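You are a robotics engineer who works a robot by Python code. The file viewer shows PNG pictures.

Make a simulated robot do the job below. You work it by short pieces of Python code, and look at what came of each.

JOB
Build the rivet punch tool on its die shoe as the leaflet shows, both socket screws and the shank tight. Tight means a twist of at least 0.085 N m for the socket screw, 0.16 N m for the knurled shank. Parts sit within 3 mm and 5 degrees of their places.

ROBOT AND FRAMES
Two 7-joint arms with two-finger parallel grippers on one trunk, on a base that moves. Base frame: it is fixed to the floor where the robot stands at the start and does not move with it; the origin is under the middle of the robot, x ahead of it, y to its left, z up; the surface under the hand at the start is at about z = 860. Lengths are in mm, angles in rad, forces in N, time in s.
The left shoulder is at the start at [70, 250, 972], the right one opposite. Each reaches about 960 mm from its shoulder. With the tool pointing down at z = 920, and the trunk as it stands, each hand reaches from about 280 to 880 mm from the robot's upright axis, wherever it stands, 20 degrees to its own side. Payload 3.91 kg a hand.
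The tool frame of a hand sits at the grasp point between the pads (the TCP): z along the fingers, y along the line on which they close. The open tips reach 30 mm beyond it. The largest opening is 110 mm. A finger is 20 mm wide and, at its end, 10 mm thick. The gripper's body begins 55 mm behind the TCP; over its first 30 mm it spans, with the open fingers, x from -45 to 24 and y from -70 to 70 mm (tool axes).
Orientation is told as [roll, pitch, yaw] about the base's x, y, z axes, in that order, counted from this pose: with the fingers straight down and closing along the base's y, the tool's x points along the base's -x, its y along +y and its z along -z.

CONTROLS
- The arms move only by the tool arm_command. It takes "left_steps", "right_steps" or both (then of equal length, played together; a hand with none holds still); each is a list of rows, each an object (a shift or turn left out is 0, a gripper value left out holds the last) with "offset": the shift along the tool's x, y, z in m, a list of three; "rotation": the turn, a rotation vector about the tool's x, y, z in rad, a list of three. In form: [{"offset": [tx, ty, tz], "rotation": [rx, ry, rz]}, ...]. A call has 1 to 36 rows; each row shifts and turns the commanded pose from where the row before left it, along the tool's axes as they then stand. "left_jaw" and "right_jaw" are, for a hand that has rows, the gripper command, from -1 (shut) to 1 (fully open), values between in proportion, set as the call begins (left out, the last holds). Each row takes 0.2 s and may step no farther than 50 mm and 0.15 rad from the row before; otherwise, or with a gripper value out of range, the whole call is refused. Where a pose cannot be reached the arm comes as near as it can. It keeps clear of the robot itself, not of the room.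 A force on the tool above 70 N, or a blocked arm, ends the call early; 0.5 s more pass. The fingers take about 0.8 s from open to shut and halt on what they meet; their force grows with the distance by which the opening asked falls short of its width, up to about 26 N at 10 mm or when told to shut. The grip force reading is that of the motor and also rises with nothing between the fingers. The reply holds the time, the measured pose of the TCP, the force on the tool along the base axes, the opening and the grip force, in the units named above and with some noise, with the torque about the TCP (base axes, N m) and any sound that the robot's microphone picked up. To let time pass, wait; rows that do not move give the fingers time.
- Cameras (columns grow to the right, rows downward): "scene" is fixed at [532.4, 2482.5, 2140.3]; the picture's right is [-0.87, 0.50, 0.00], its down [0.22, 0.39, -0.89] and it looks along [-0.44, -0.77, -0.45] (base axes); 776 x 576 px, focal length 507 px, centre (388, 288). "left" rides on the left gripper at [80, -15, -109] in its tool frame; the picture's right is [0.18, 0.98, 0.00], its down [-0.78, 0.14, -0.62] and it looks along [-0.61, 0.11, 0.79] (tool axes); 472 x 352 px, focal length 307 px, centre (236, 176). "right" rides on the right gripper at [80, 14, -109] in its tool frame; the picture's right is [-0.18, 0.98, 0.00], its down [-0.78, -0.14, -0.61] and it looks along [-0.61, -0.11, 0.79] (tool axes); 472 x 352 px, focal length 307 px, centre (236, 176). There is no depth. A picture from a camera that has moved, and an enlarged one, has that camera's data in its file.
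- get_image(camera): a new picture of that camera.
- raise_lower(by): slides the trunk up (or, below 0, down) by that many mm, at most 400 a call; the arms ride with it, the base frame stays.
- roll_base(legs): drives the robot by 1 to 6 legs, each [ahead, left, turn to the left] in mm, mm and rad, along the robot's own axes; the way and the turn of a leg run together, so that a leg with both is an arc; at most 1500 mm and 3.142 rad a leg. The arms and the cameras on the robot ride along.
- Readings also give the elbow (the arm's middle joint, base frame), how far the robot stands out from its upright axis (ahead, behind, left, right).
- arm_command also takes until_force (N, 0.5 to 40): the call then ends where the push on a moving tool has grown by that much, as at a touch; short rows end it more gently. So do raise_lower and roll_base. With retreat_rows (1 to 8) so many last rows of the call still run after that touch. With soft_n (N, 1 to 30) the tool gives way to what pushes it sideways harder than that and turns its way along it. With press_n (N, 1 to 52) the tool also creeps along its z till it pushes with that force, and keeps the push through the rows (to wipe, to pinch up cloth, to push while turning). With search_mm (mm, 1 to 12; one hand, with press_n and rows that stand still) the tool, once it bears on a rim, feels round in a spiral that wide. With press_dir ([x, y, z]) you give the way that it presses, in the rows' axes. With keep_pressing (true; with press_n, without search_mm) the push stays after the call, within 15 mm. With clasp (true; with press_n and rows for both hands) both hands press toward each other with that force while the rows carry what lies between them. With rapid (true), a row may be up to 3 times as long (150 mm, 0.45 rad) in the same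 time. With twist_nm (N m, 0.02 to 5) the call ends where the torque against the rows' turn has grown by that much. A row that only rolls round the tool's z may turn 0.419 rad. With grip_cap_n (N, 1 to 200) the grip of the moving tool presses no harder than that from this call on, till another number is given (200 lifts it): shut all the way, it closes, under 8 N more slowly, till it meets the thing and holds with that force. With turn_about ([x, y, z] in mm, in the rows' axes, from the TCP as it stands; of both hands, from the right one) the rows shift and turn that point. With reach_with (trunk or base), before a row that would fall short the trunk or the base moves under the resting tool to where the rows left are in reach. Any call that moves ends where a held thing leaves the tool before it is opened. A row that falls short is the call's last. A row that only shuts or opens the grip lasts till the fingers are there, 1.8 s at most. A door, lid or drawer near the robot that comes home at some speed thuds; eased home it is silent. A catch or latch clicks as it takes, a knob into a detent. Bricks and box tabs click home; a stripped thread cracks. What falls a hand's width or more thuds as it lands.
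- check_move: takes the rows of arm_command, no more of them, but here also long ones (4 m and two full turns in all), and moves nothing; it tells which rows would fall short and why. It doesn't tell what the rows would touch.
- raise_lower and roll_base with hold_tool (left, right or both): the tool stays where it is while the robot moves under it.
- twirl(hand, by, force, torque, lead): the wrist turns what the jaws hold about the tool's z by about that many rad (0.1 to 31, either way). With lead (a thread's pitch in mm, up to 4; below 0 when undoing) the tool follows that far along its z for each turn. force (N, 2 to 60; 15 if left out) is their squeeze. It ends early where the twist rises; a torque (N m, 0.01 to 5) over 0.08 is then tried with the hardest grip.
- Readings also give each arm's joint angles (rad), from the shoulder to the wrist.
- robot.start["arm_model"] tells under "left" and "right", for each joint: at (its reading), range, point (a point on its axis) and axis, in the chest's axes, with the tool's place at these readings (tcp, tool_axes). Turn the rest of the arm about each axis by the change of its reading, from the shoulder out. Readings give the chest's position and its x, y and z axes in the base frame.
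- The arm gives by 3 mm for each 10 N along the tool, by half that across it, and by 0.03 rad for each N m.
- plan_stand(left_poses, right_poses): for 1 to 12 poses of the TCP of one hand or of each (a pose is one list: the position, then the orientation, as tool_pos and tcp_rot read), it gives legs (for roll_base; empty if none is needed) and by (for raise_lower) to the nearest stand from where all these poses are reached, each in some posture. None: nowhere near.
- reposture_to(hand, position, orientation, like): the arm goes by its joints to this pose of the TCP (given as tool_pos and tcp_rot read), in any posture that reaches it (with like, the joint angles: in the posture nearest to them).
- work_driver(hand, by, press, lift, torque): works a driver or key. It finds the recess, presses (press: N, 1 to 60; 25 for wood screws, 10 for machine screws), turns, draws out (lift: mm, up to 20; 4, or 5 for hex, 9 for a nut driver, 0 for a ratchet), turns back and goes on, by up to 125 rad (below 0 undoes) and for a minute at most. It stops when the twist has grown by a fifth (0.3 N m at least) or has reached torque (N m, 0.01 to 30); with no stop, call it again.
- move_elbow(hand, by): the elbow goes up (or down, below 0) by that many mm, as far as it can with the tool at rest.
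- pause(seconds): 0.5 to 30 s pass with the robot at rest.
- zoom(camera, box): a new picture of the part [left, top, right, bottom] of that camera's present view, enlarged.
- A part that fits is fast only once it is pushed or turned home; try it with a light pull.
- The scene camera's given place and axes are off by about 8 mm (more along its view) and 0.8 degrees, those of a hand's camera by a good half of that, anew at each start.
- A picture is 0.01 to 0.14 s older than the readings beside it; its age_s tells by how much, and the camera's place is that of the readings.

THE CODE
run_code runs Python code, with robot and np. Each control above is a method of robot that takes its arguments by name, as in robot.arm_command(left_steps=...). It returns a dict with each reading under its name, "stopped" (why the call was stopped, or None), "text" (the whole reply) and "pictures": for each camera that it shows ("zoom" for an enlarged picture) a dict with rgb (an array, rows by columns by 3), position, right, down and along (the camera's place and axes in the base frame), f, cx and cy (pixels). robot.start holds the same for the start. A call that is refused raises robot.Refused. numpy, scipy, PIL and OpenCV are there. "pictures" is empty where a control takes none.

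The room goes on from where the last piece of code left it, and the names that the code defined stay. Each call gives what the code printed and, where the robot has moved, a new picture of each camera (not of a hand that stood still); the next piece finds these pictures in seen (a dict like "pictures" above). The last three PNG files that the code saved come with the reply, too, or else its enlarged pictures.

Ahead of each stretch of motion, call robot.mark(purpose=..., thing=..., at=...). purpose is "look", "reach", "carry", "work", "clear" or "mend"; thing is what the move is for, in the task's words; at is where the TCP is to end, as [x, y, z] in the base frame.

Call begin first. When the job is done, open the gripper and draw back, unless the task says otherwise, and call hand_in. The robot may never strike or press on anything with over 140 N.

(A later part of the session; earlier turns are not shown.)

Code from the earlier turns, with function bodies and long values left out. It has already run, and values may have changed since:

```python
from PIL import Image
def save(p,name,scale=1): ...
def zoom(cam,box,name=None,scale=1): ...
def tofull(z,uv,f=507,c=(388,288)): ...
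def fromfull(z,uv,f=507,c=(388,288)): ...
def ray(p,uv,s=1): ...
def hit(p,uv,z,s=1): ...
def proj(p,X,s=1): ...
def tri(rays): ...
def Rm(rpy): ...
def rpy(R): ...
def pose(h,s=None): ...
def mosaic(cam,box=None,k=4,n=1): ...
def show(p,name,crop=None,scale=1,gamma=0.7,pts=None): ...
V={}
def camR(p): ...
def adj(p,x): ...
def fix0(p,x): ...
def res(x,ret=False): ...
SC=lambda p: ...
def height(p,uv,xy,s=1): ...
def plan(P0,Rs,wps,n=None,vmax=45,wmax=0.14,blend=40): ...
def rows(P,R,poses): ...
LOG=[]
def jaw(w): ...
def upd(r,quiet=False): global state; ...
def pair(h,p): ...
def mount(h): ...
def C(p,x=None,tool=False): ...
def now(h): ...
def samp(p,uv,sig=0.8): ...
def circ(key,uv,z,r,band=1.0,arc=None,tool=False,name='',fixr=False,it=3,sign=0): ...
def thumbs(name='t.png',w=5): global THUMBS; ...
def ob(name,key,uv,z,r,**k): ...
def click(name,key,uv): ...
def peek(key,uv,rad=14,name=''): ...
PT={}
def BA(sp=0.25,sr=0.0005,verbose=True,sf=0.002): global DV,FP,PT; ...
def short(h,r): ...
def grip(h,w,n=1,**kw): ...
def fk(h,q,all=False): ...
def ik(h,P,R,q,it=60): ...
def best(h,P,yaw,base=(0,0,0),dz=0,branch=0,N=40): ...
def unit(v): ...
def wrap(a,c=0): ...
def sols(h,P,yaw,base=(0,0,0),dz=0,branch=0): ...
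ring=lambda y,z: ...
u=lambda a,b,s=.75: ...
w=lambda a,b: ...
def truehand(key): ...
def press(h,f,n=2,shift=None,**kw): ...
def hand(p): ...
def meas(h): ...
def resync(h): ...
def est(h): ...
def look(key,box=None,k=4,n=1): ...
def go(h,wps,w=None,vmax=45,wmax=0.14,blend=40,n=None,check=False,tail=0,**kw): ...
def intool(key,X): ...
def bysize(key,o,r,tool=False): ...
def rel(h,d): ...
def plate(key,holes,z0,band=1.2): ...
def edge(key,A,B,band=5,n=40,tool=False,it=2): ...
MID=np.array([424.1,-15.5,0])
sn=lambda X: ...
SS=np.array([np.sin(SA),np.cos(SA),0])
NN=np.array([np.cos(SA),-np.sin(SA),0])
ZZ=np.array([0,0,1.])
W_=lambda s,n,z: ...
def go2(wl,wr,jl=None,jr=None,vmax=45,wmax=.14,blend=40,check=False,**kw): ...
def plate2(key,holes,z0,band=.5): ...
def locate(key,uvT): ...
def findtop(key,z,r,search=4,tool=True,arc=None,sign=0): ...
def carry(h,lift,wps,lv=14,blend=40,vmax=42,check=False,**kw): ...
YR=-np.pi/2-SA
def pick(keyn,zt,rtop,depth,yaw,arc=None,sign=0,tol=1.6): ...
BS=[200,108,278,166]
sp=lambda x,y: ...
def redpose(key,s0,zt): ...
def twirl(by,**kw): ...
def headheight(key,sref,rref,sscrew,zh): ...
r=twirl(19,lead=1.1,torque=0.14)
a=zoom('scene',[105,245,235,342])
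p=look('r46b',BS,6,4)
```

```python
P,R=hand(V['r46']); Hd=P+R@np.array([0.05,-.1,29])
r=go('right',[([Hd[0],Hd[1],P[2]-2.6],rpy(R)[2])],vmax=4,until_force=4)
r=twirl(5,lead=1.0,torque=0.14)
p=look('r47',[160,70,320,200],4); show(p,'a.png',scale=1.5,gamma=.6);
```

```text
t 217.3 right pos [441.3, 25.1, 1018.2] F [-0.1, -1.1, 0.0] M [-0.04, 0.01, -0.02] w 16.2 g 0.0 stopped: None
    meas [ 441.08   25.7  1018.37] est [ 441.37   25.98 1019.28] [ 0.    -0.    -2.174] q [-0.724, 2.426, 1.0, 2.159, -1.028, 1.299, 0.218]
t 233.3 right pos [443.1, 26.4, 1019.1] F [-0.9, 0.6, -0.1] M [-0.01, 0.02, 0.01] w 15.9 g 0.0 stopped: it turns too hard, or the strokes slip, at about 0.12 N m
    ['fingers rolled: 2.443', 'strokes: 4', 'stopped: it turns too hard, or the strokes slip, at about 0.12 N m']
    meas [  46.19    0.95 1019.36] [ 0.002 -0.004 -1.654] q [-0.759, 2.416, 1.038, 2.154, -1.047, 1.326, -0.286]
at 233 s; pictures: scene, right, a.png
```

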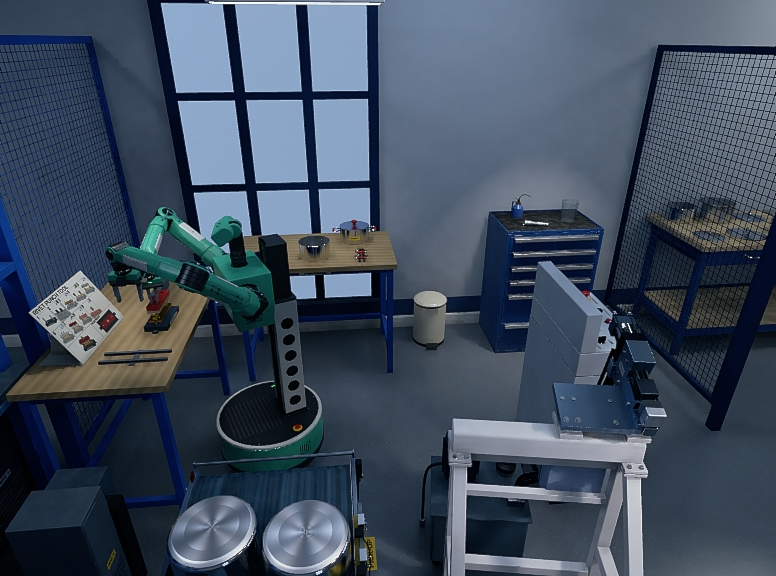

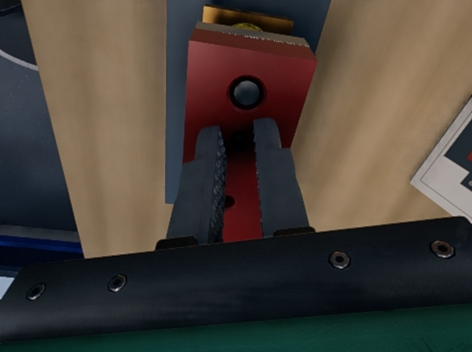

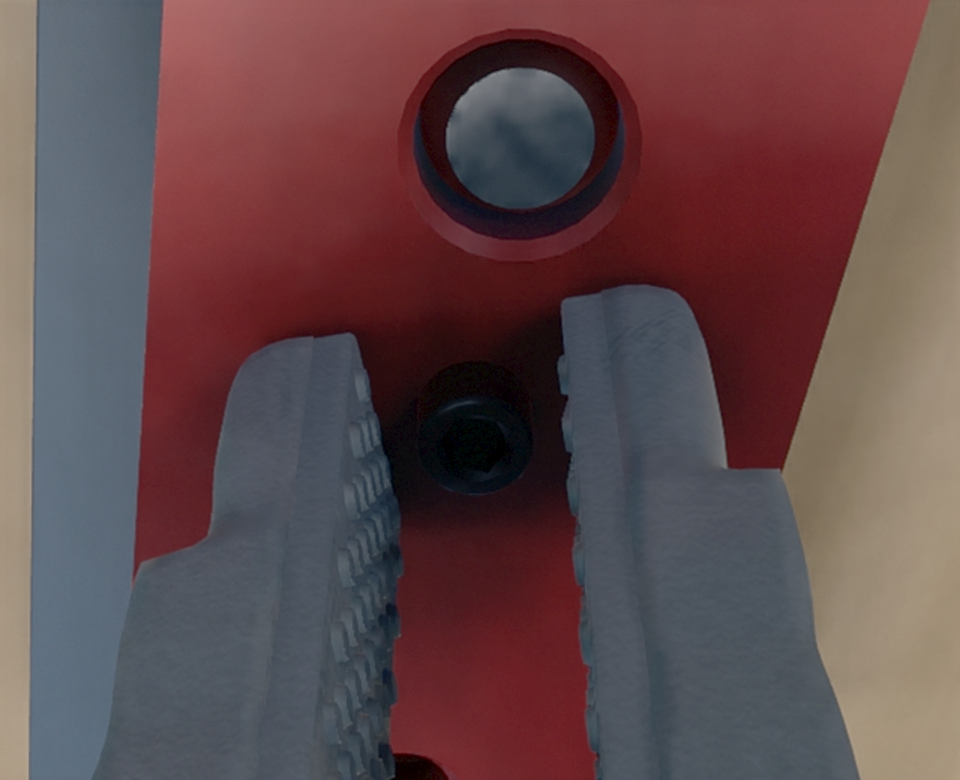

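```python
headheight('r47',(69.4,u(519,145,1.5)),9.5,45.4,5.0)
E=est('right'); c=PT['s1']-35*SS
wp=[([E[0],E[1],1065],-1.68),([c[0],c[1],1035],YR),([c[0],c[1],958],YR)]
t=go('right',wp,check=True,blend=30); assert 'every row' in t
robot.mark(purpose='reach',thing='second socket screw',at=[c[0],c[1],943.5])
go('right',wp,blend=30,w=28)
look('r48',[200,95,278,153],6); o=findtop('r48',est('right')[2]-921.4,4.83,arc=(-85,85),sign=1); show(V['r48'],'a.png',scale=1.5,gamma=.5); thumbs()
```

```text
r47  c [452.532  47.691 990.   ] r 9.52 mad 0.009
r47  c [443.248  25.651 995.232] r 4.83 mad 0.025
plate [ 69.39   0.68 990.23] hole in tool [-0.55 -0.58 29.13] head rim above plate 5.11 head in tool [-0.63 -0.22 24.02]
14 rows: every row is in reach
t 237.2 right pos [376.6, -371.9, 957.2] F [0.6, 0.0, -0.5] M [0.02, 0.0, 0.0] w 27.9 g 0.1 stopped: None
    meas [ 376.84 -372.14  957.18] est [ 377.19 -371.96  957.42] [-0.001  0.005 -1.981] q [-0.906, 1.384, 1.215, 2.007, -1.548, 1.887, -0.885]
r48  c [-1.035  0.269 36.023] r 4.82 mad 0.011
   by size [-1.216  0.241 36.34 ]
at 237 s; pictures: scene, right, a.png, t.png
```

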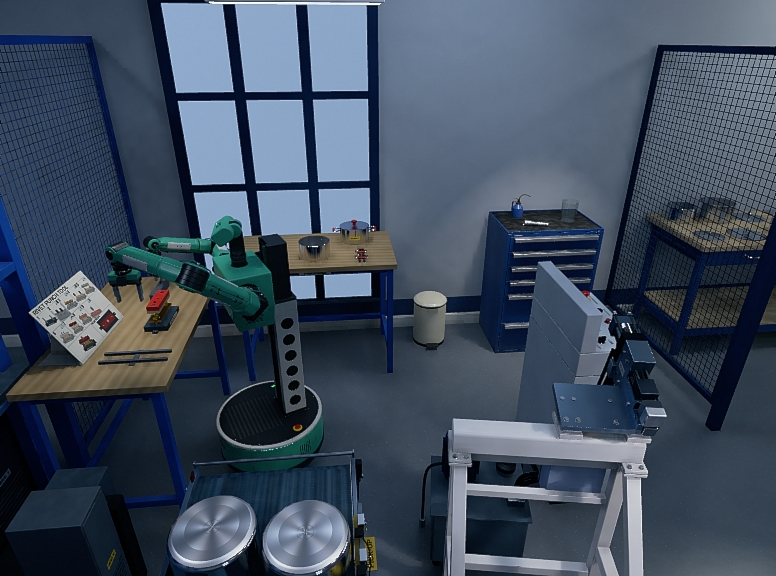

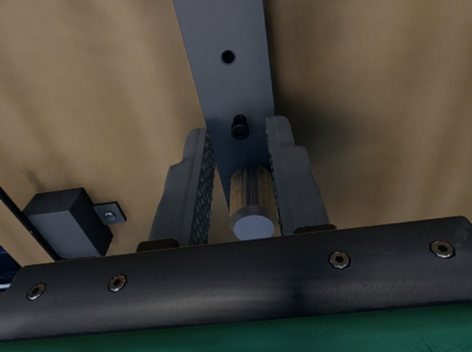

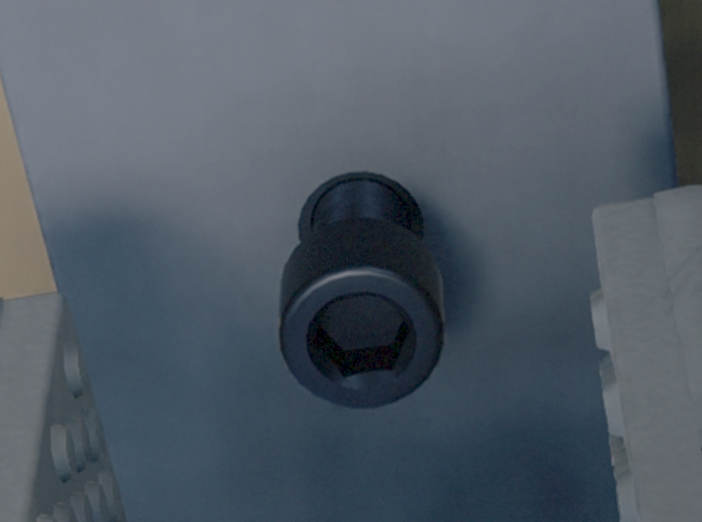

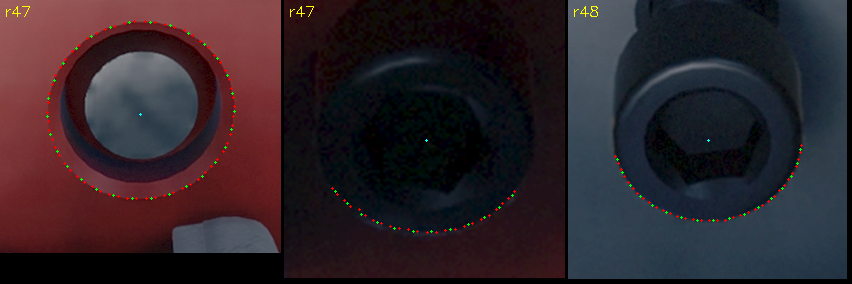

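```python
look('r48b',[200,150,310,245],4); osk=ob('sk','r48b',((254-200)*4,(229-150)*4),949.5,11,band=1.5,arc=(70,290),it=5)
r=go('right',[(rel('right',[-.8,.2,15.2]),YR)],vmax=10,until_force=5)
look('r49',BS,6); o=findtop('r49',21,4.83,arc=(-85,85),sign=1); d=(o['c']+o['size'])/2
if not r['stopped'] and np.linalg.norm(d[:2])<1.2:
    r=grip('right',0); look('r50',BS,6); show(V['r50'],'a.png',scale=2,gamma=.5)
thumbs()
```

```text
r48b sk c [ 358.856 -414.354  949.5  ] r 11.09 mad 0.002
t 238.3 right pos [378.1, -374.8, 939.7] F [0.7, -0.1, -0.4] M [0.0, 0.01, 0.01] w 27.9 g 0.0 stopped: None
    meas [ 377.87 -374.3   940.11] est [ 377.26 -373.15  941.69] [-0.001  0.006 -1.982] q [-0.916, 1.37, 1.183, 2.009, -1.571, 1.85, -0.895]
r49  c [-0.144 -0.858 21.   ] r 4.90 mad 0.048
   by size [ 1.003 -0.66  19.185]
t 239.5 right pos [377.9, -373.1, 941.3] F [0.3, -0.6, 0.3] M [-0.03, 0.03, 0.0] w 8.8 g 26.2 stopped: None
at 240 s; pictures: scene, right, a.png, t.png
```

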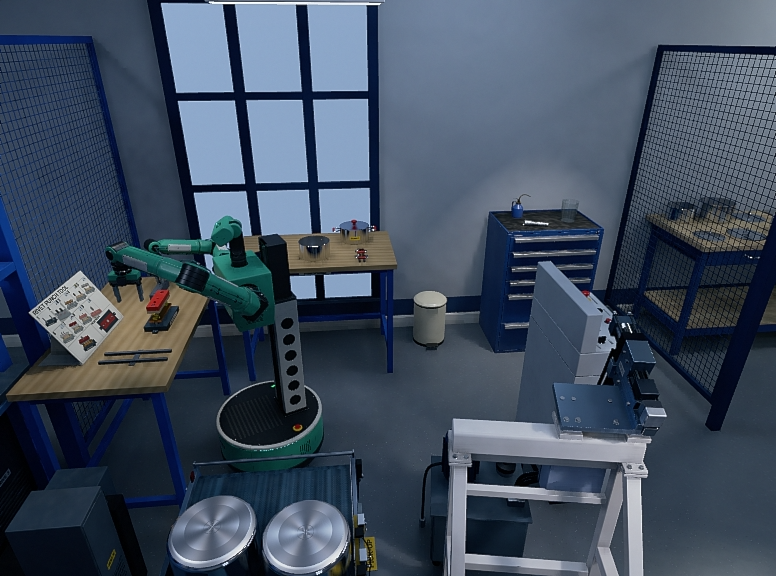

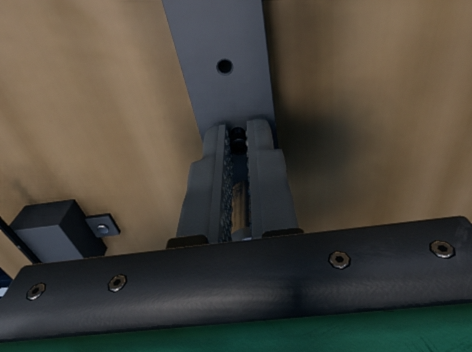

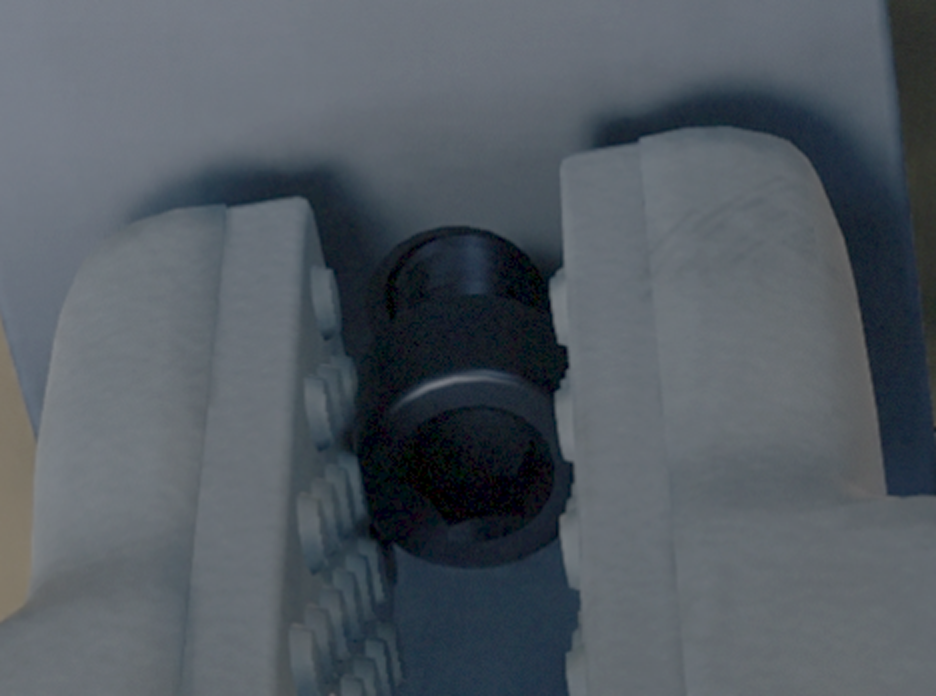

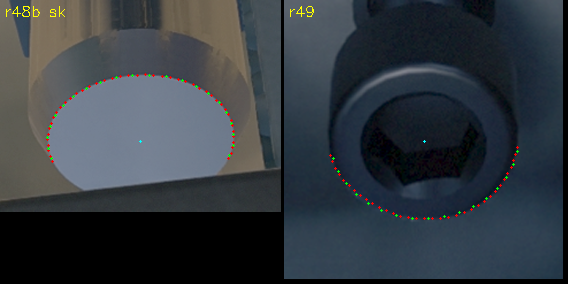

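```python
E=est('right')
robot.mark(purpose='carry',thing='second socket screw',at=W_(-46.5,0,1020).tolist())
carry('right',30,[([E[0],E[1],1070],YR),(W_(-62,8,1082),YR),(W_(-46.5,0,1060),YR)],lv=10,blend=60)
p=look('r51',[195,20,285,170],6,1); show(p,'a.png',scale=1.2,gamma=.6,pts=[proj(C('r51'),np.array([W_(s_,0,990) for s_ in (-46.6,-.6)]))])
a=zoom('scene',[105,245,235,342]); show(a,'b.png',crop=[220,180,420,400],scale=4);
```

```text
Traceback (most recent call last):
  File "code86", line 4, in <module>
    carry('right',30,[([E[0],E[1],1070],YR),(W_(-62,8,1082),YR),(W_(-46.5,0,1060),YR)],lv=10,blend=60)
    ~~~~~^^^^^^^^^^^^^^^^^^^^^^^^^^^^^^^^^^^^^^^^^^^^^^^^^^^^^^^^^^^^^^^^^^^^^^^^^^^^^^^^^^^^^^^^^^^^^
  File "code63", line 6, in carry
    rw=rows(P0,R0_,ps); t=robot.check_move(**{h+'_steps':rw})['text']; assert 'every row' in t,t
                                                                              ^^^^^^^^^^^^^^^^
AssertionError: right hand would fall short: row 7, 8 (row 7: joint 1, 6 at its end (1 is at the shoulder); short by 17.0 mm and 0.0 rad; another posture of the arm reaches the last pose; with reach_with the robot looks for a place from which the rows are in reach)
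at 240 s; pictures: scene
```

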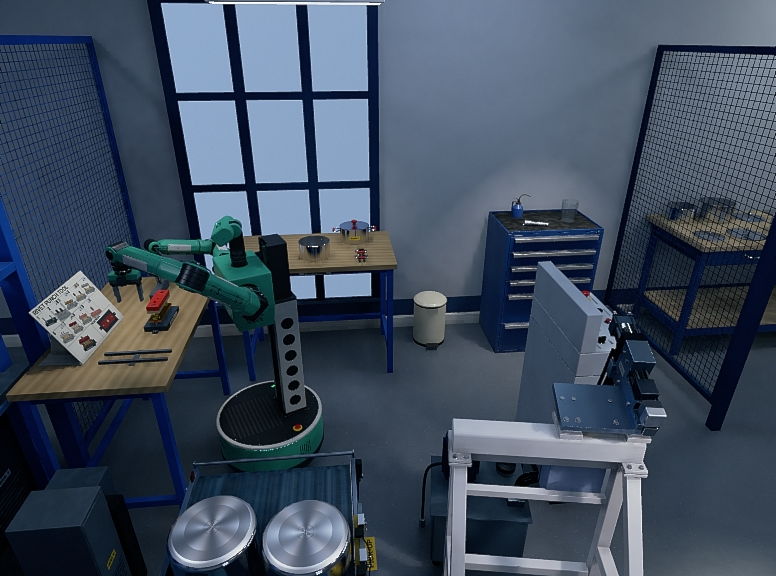

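```python
done=False
for z1 in (1025,1005,990):
    try:
        carry('right',30,[([E[0],E[1],z1],YR),(W_(-130,40,1075),YR),(W_(-58,5,1075),YR),(W_(-46.5,0,1060),YR)],lv=10,blend=50,vmax=36); done=True; break
    except AssertionError as e: print(z1,e)
if done:
    p=look('r51',[195,20,285,170],6,1); show(p,'a.png',scale=1.2,gamma=.6,pts=[proj(C('r51'),np.array([W_(s_,0,990) for s_ in (-46.6,-.6)]))])
    a=zoom('scene',[105,245,235,342]); show(a,'b.png',crop=[220,180,420,400],scale=4)
```

```text
t 243.3 right pos [406.3, -54.8, 1061.0] F [-0.2, -0.2, 0.2] M [0.03, 0.05, 0.0] w 8.8 g 26.0 stopped: None
    meas [ 406.1   -54.94 1060.7 ] est [ 405.9   -55.89 1060.49] [-0.002  0.003 -1.982] q [-0.801, 2.11, 1.253, 2.225, -1.056, 1.623, -0.014]
at 243 s; pictures: scene, right, a.png, b.png
```

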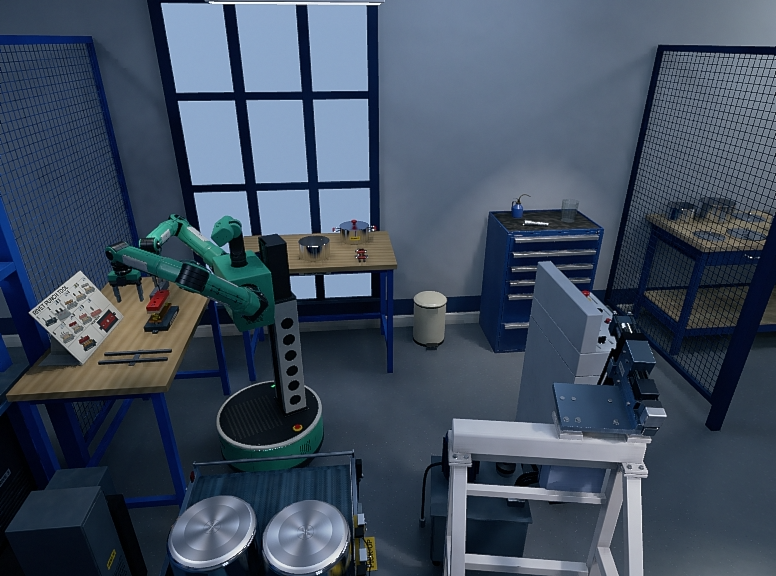

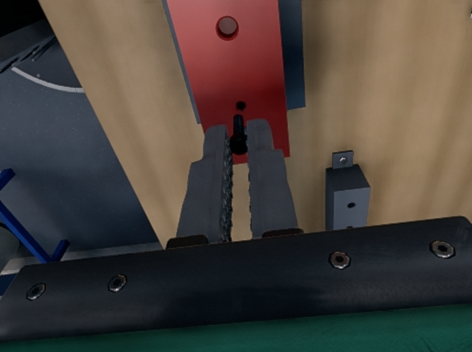

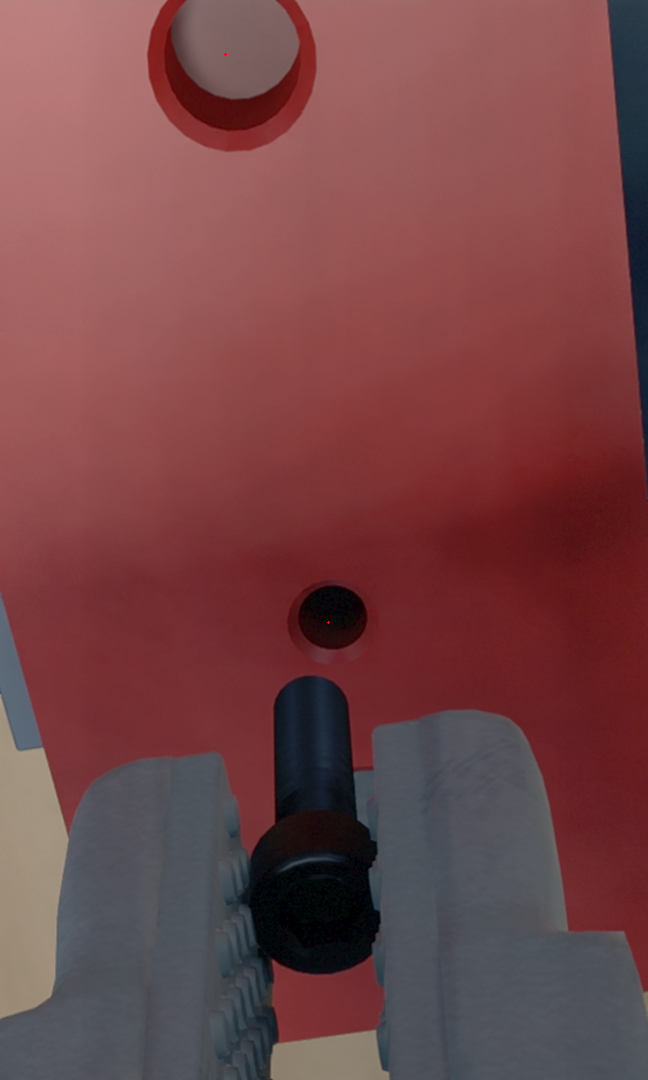

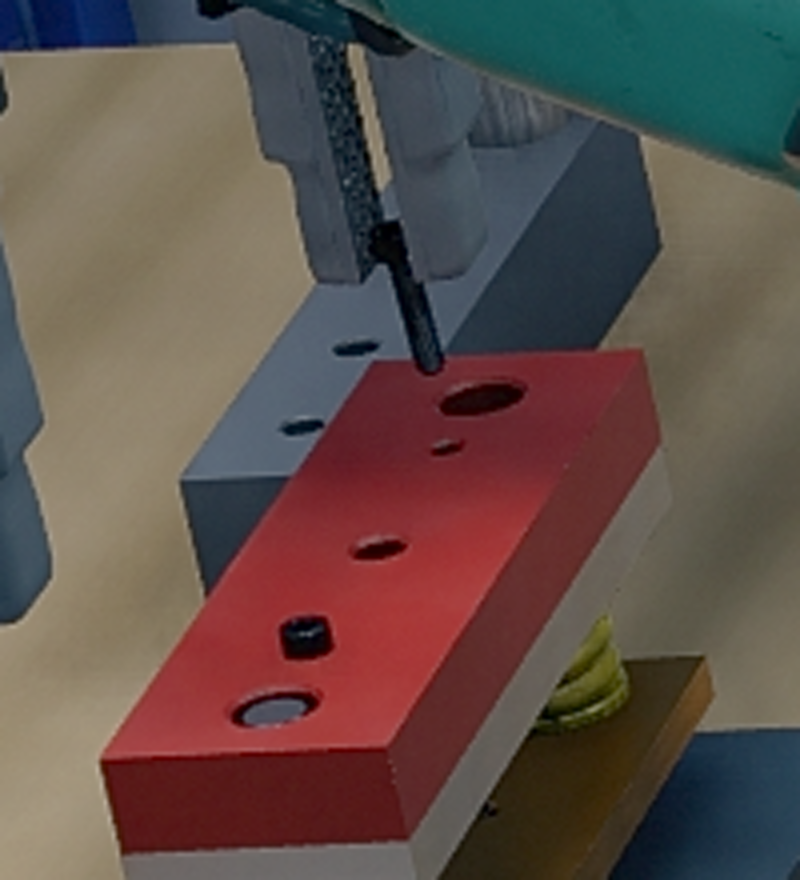

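```python
def twoholes(key,c1,c2,arc2=None,band=.4):
    o1=circ(key,c1,990,6.335,band=band,it=5,arc=(-110,110)); o2=circ(key,c2 if c2 is not None else o1['c']-46*SS,990,3.98,band=.35,arc=arc2,it=4)
    s=46/np.linalg.norm(o1['c']-o2['c']); cam=C(key)['position']; H=cam+(o2['c']-cam)*s
    print('hole',sn(H).round(2),'in tool',intool(key,H).round(2)); return H,cam+(o1['c']-cam)*s
H,HC=twoholes('r51',u(232,60,1.2),u(333,622,1.2))
ot=circ('r51',u(311,712,1.2),53.8,3.0,band=.3,arc=(100,260),tool=True); oh=circ('r51',u(316,912,1.2),20.1,4.83,band=.4,arc=(-60,60),tool=True,fixr=True,sign=1)
d=intool('r51',H)-ot['c']; print(d); assert np.linalg.norm(d[:2])<4 and 12<d[2]<20
r=go('right',[(rel('right',[d[0]*.8,d[1]*.8,d[2]-3.8]),YR)],vmax=8)
p=look('r52',[195,15,285,145],6,1); show(p,'a.png',scale=1.2,gamma=.6)
H,HC=twoholes('r52',HC,None,arc2=(105,255),band=.6); print('to go',intool('r52',H)-ot['c']); thumbs()
```

```text
r51  c [423.943 -16.75  990.   ] r 6.25 mad 0.008
r51  c [405.727 -58.367 990.   ] r 3.94 mad 0.014
hole [-47.68   0.2  987.77] in tool [-3.57  0.78 72.71]
r51  c [-1.846 -0.905 53.8  ] r 2.98 mad 0.007
r51  c [ 0.112 -0.056 20.1  ] r 4.83 mad 0.014
[-1.719  1.685 18.911]
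t 244.4 right pos [406.0, -57.7, 1048.3] F [0.1, -0.3, -0.1] M [0.0, 0.0, 0.02] w 8.8 g 25.6 stopped: None
    meas [ 405.88  -57.92 1047.67] est [ 406.41  -57.75 1045.95] [-0.001  0.002 -1.982] q [-0.815, 2.096, 1.232, 2.243, -1.086, 1.6, -0.017]
r52  c [424.428 -15.647 990.   ] r 6.75 mad 0.077
r52  c [405.943 -57.614 990.   ] r 3.59 mad 0.045
hole [-46.11   0.21 989.5 ] in tool [-0.4  -0.47 56.45]
to go [1.445 0.438 2.652]
at 244 s; pictures: scene, right, a.png, t.png
```

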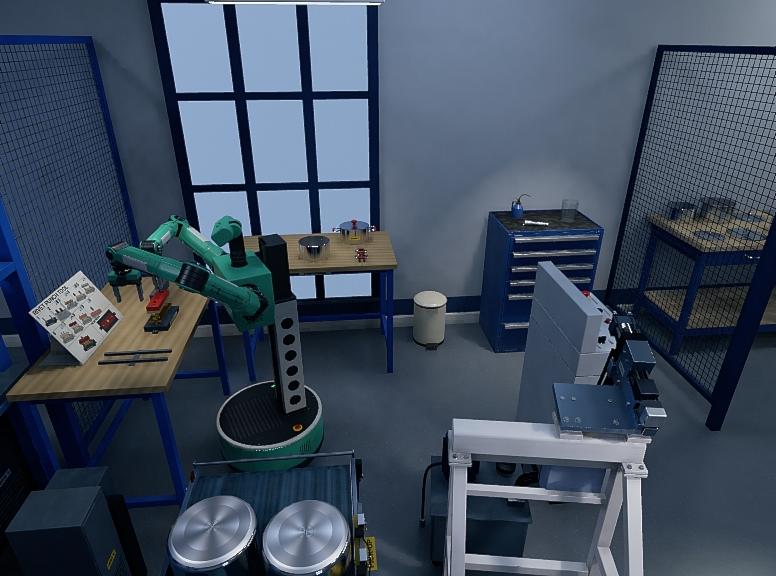

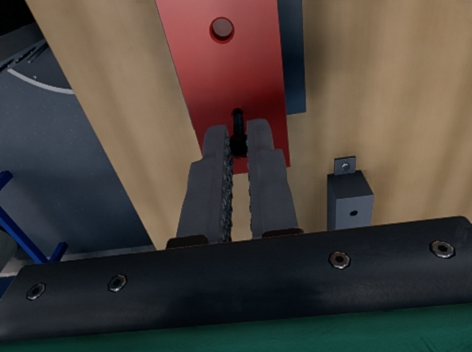

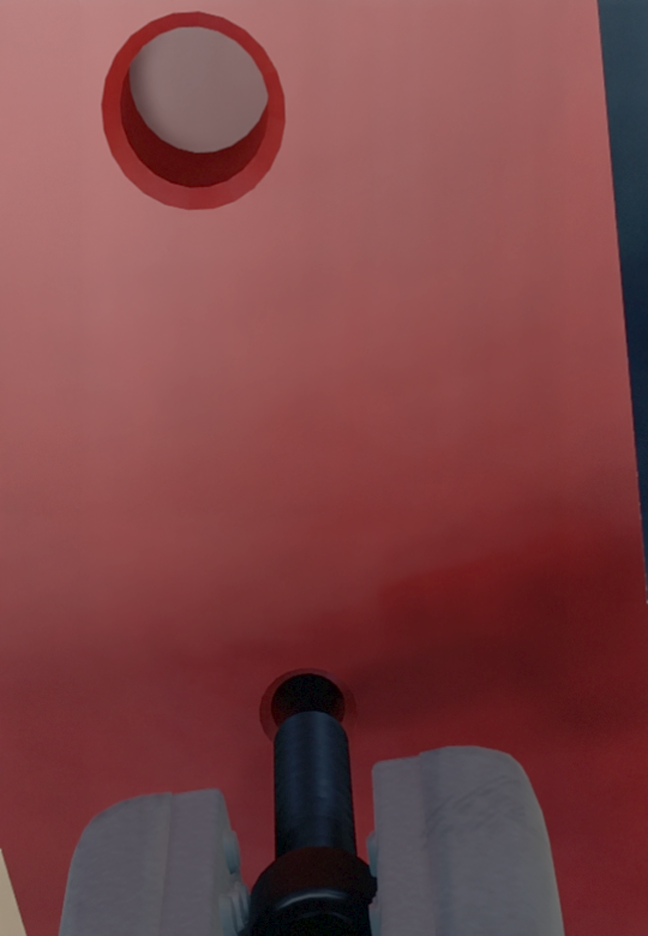

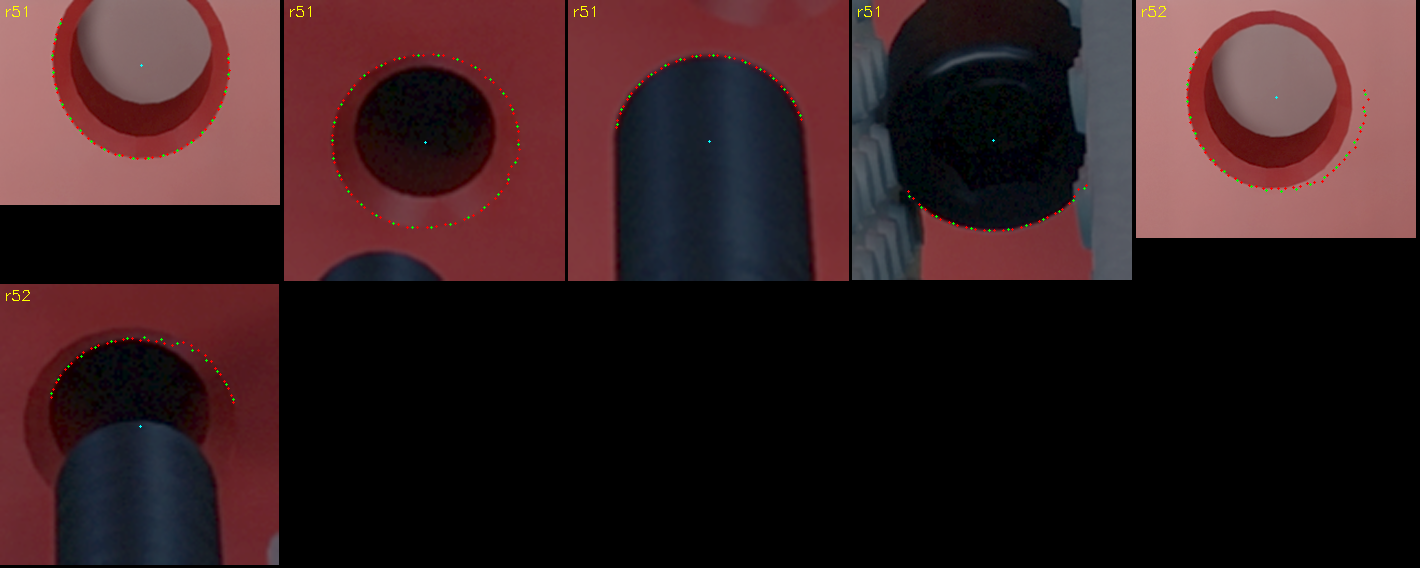

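```python
H,HC=twoholes('r52',u(194,111,1.2),u(308,712,1.2),arc2=(100,260),band=.4); dH=intool('r52',H); d=dH-ot['c']; print('to go',d); thumbs()
assert np.linalg.norm(d[:2])<1.5
e=dH-oh['c']
r=go('right',[(rel('right',[d[0],d[1],d[2]-1]),YR),(rel('right',[d[0],d[1],d[2]+3]),YR),(rel('right',[e[0],e[1],d[2]+12]),YR),(rel('right',[e[0],e[1],d[2]+26.5]),YR)],vmax=4,blend=1.5,until_force=6)
print('F s,n',sn(np.array(r['right_force'])+MID),'meas',sn(meas('right')[0]))
p=look('r53',[185,15,285,170],6,1); show(p,'a.png',scale=1.1,gamma=.6);
```

```text
r52  c [423.854 -15.602 990.   ] r 6.26 mad 0.008
r52  c [405.612 -57.36  990.   ] r 3.95 mad 0.008
hole [-46.52  -0.28 988.46] in tool [-0.81 -0.96 57.49]
to go [ 1.033 -0.056  3.689]
t 246.8 right pos [405.1, -59.2, 1019.5] F [-0.8, 0.4, -0.5] M [0.02, -0.05, 0.02] w 8.8 g 25.3 stopped: stopped in row 10 (right hand): the force on the tool changed by as much as was asked; the commanded pose now lies on the row's line, as far along as the tool got
    ["stopped in row 10 (right hand): the force on the tool changed by as much as was asked; the commanded pose now lies on the row's line, as far along as the tool got"]
    meas [ 405.34  -58.85 1019.58] est [ 405.21  -58.23 1019.58] [ 0.001  0.002 -1.982] q [-0.799, 2.096, 1.134, 2.279, -1.136, 1.525, -0.017]
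F s,n [ 0.046 -0.893 -0.5  ] meas [ -47.236    0.195 1019.578]
at 247 s; pictures: scene, right, t.png, a.png
```

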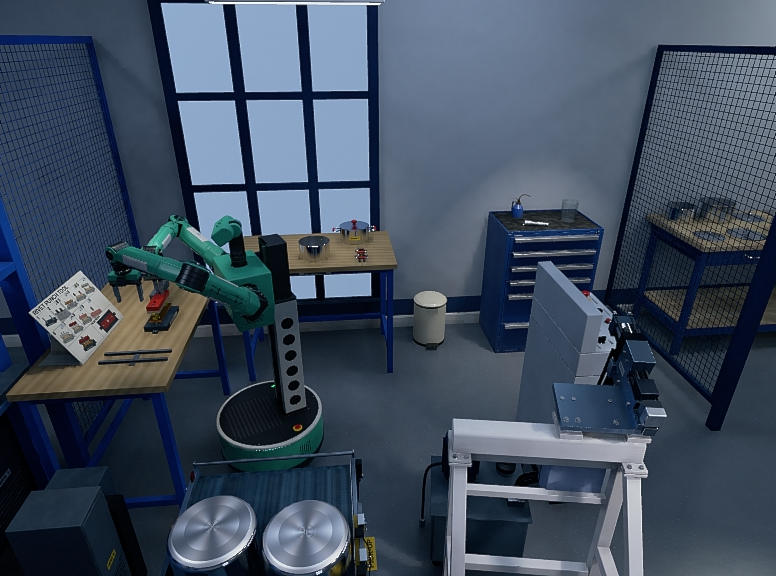

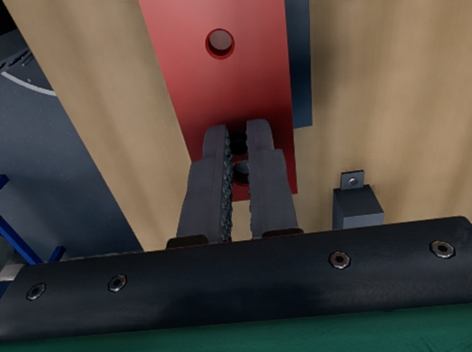

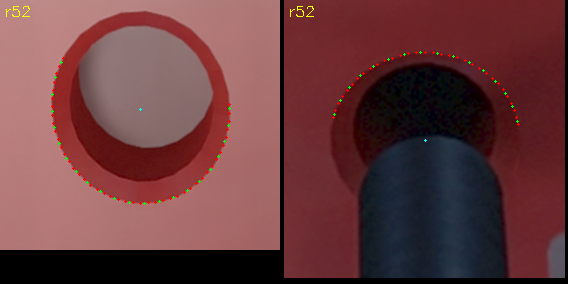

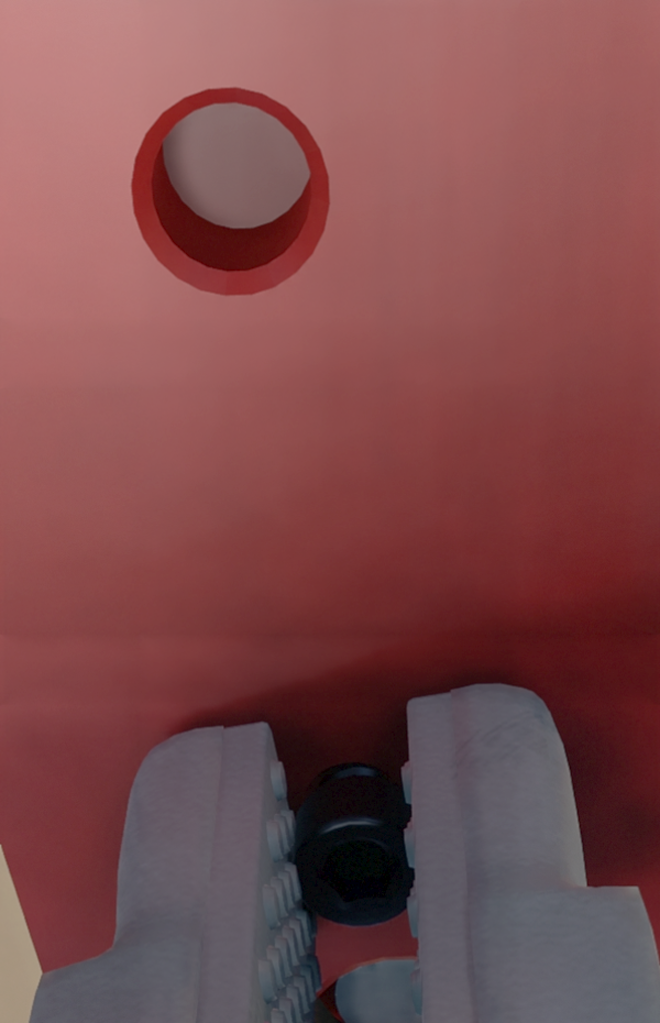

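```python
headheight('r53',(-.6,u(230,191,1.1)),6.335,-46.6,9.1)
robot.mark(purpose='work',thing='second socket screw',at=W_(-46.6,0,1019).tolist())
r=twirl(6.3,lead=1.0,torque=0.14)
p=look('r54',[160,15,320,190],4); show(p,'a.png',scale=1.3,gamma=.6)
headheight('r54',(-.6,proj(C('r54'),est('right')*[1,1,0]+46*SS+990*ZZ)),6.335,-46.6,8.1); thumbs()
```

```text
r53  c [423.268 -15.79  990.   ] r 6.33 mad 0.009
r53  c [405.001 -58.373 998.91 ] r 4.83 mad 0.024
plate [ -0.65  -0.66 989.81] hole in tool [ 0.02 -0.52 29.77] head rim above plate 9.45 head in tool [-0.03 -0.12 20.32]
t 269.4 right pos [406.5, -57.4, 1018.8] F [0.0, 0.2, -0.6] M [0.01, -0.03, -0.01] w 16.7 g 0.0 stopped: None
    ['fingers rolled: 6.301', 'strokes: 5']
    meas [ -45.75    0.4  1018.84] [-0.002  0.001 -1.999] q [-0.463, 2.244, 0.719, 2.278, -1.019, 1.299, -0.124]
r54  c [423.773 -15.491 990.   ] r 6.30 mad 0.009
r54  c [405.563 -58.197 997.371] r 4.83 mad 0.021
plate [ -0.31  -0.38 989.27] hole in tool [-0.6  -0.72 29.57] head rim above plate 8.32 head in tool [-0.68 -0.19 21.25]
at 269 s; pictures: scene, right, a.png, t.png
```

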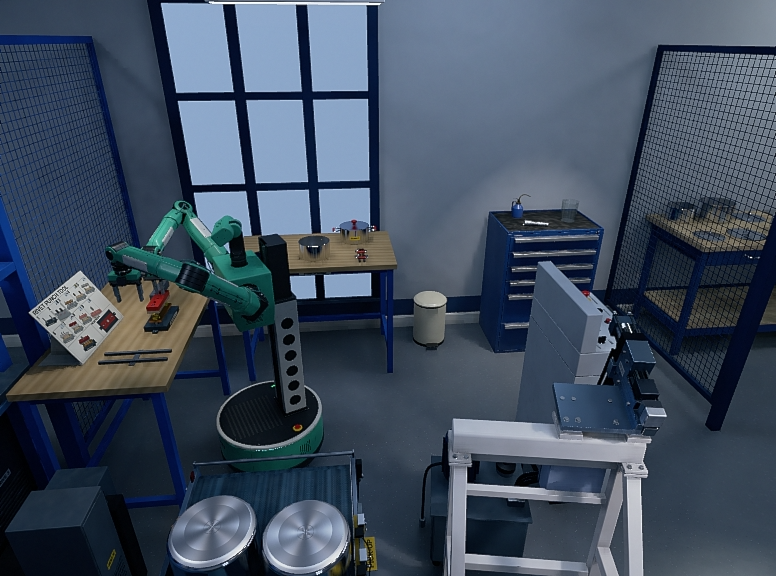

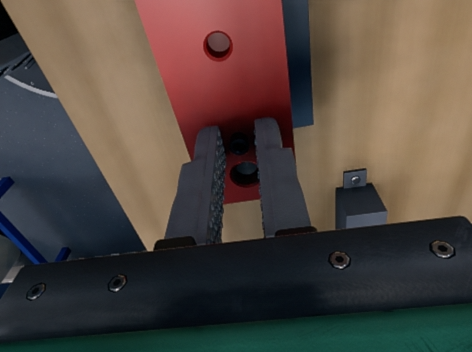

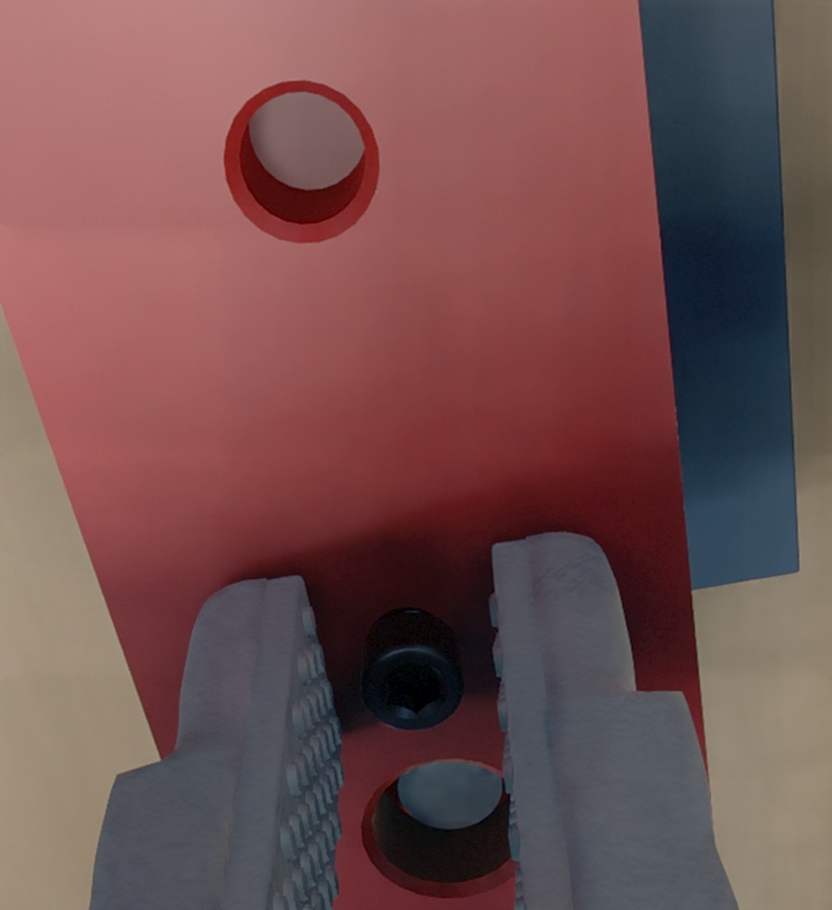

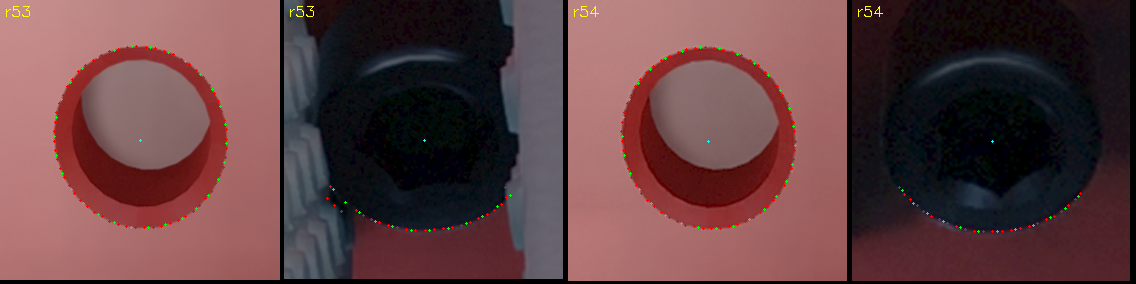

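```python
r=twirl(25,lead=0.5,torque=0.14)
p=look('r55',[130,15,350,200],4); show(p,'a.png',scale=1.2,gamma=.6)
try: headheight('r55',(-.6,proj(C('r55'),est('right')*[1,1,0]+45.6*SS+990*ZZ)),6.335,-46.6,5.3)
finally: thumbs()
a=zoom('scene',[105,245,235,342]); show(a,'b.png',crop=[220,180,420,400],scale=4);
```

```text
t 343.3 right pos [406.2, -57.1, 1018.4] F [-0.4, 1.4, 0.1] M [-0.03, -0.01, 0.0] w 36.0 g 0.1 stopped: it turns too hard, or the strokes slip, at about 0.10 N m
    ['fingers rolled: 21.712', 'strokes: 13', 'stopped: it turns too hard, or the strokes slip, at about 0.10 N m']
    meas [ -45.97    0.33 1018.51] [-0.006 -0.    -0.86 ] q [-0.506, 2.22, 0.775, 2.276, -1.04, 1.337, -1.241]
r55  c [423.788 -15.655 990.   ] r 6.08 mad 0.068
r55  c [407.298 -58.388 989.517] r 4.83 mad 0.174
plate [ -0.33   2.61 984.22] hole in tool [-2.2   0.86 34.29] head rim above plate 3.94 head in tool [-2.17  0.63 30.35]
at 343 s; pictures: scene, right, a.png, t.png, b.png
```

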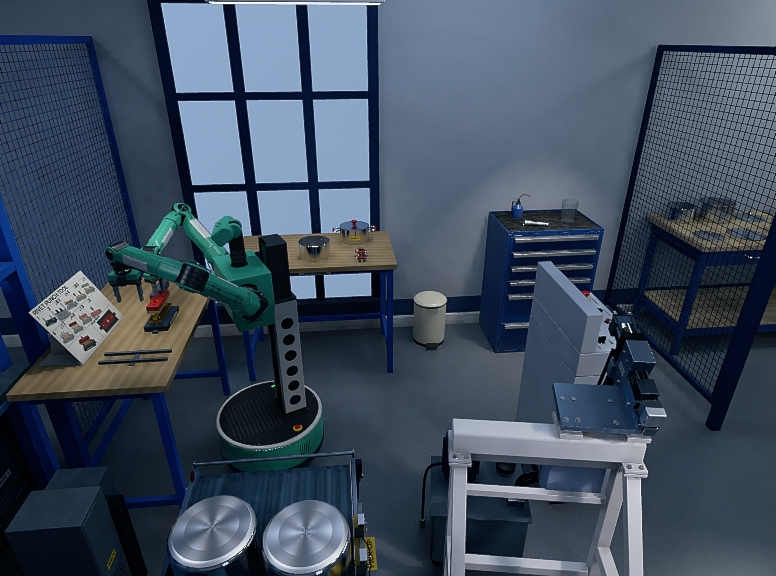

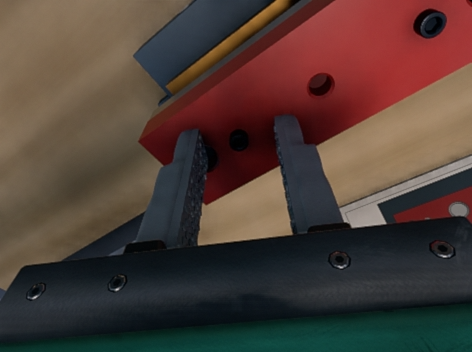

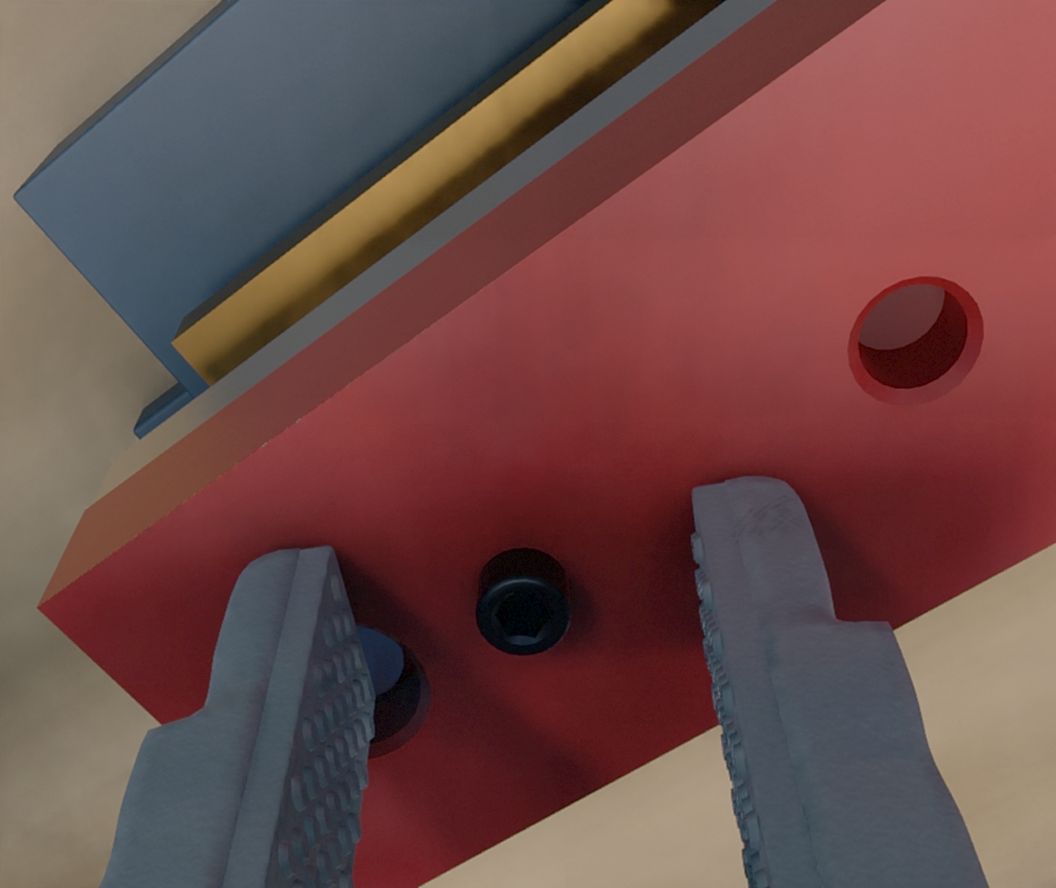

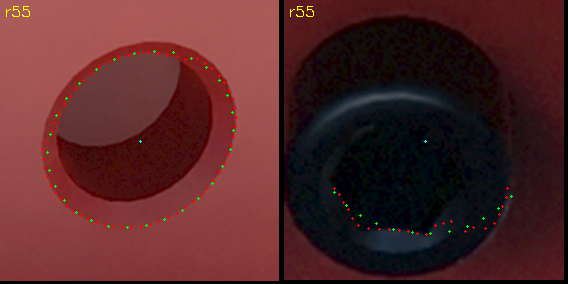

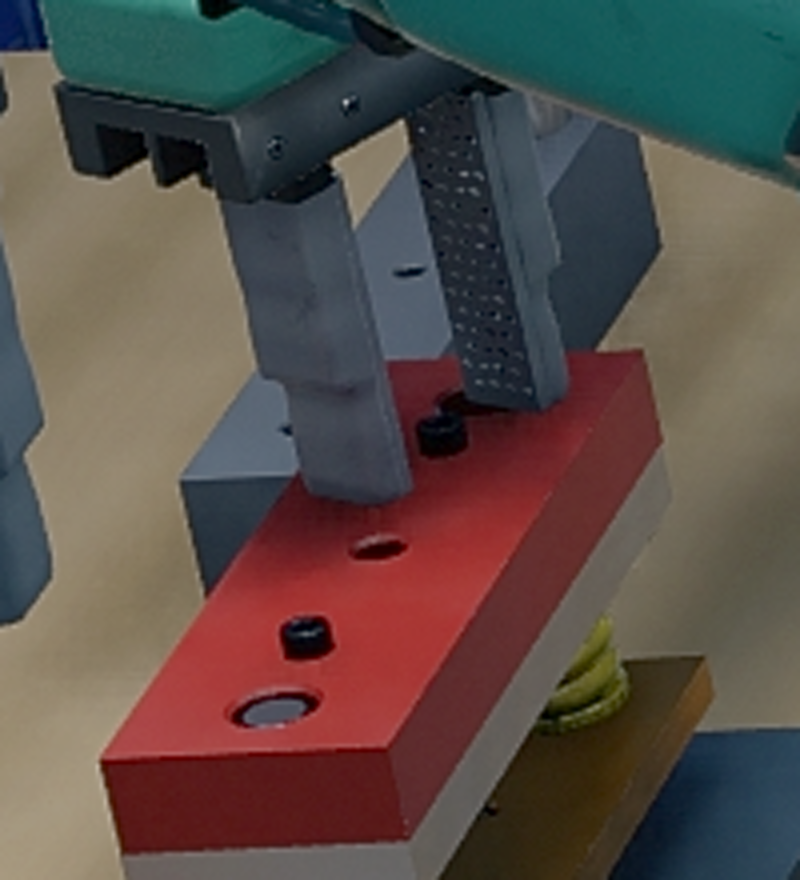

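```python
def topdown(key,c,z,half=7,res=30,gamma=.5):
    g=(np.arange(2*half*res)+.5)/res-half; X=np.array([c[0],c[1],z])+g[None,:,None]*NN-g[:,None,None]*SS
    I=samp(V[key],proj(C(key),X)); lo,hi=np.percentile(I[half*res//2:-half*res//2,half*res//2:-half*res//2],[.5,99.5])
    return ((I-lo)/(hi-lo)*230).clip(0,255).astype(np.uint8)
look('r55b',BS,6,5); q=findtop('r55b',24.3,4.83,arc=(-85,85),sign=1); P,R=hand(V['r55b']); c0=P+R@q['c']; T0=topdown('r55b',c0,c0[2]-.5)
headheight('r55',(-.6,u(916,341,1.2)),6.335,-46.6,5.3); THUMBS=[]
mz=[l['right_moment'][2] for l in LOG if 'right_moment' in l and l['right_grasp_force']<1]; print('free Mz',np.mean(mz),np.std(mz),len(mz),np.mean(mz[-10:]))
robot.mark(purpose='work',thing='second socket screw',at=est('right').tolist())
grip('right',0,grip_cap_n=200)
r=upd(robot.arm_command(right_steps=[{'rotation':[0,0,.08]}]*8,twist_nm=0.2),True); short('right',r)
ms=[r['right_moment'][2]]
for i in range(5):
    r=upd(robot.pause(seconds=.5),True); ms.append(r['right_moment'][2])
print(ms,np.mean(ms),r['right_force'],r.get('right_mean force'),[k for k in r if 'mean' in k]); resync('right')
look('r56',BS,6,6); P,R=hand(V['r56']); q=circ('r56',(0,0,0),24.3,4.83,band=1.2,arc=(-60,60),tool=True,fixr=True,sign=1); c1=P+R@q['c']; T1=topdown('r56',c1,c1[2]-.5)
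Image.fromarray(np.hstack([T0,T1])).save('a.png'); print(rpy(R)); THUMBS=[]
```

```text
r55b  c [-0.384 -0.378 24.3  ] r 4.80 mad 0.013
   by size [-0.814 -0.45  24.997]
r55  c [423.461 -15.457 990.   ] r 6.34 mad 0.017
r55  c [405.453 -57.748 995.304] r 4.83 mad 0.023
plate [ -0.22  -0.6  990.  ] hole in tool [ 0.74 -0.46 28.51] head rim above plate 5.87 head in tool [ 0.69 -0.2  22.64]
free Mz 0.004583333333333333 0.020202963204001095 48 -0.002
t 344.1 right pos [405.6, -57.7, 1018.4] F [0.9, 0.0, -0.1] M [-0.02, -0.01, -0.01] w 9.0 g 25.6 stopped: None
t 346.5 right pos [405.5, -58.1, 1018.4] F [1.1, 0.1, 0.1] M [-0.05, -0.03, 0.05] w 8.4 g 26.3 stopped: None
[0.05, -0.04, -0.03, -0.04, -0.04, 0.02] -0.013333333333333334 [1.1, -0.7, -0.4] [2.36, -0.52, 0.42] ['left_mean force', 'right_mean force']
r56  c [-0.548 -0.107 24.3  ] r 4.83 mad 0.026
[-0.004 -0.006 -1.499]
at 349 s; pictures: scene, right, a.png
```

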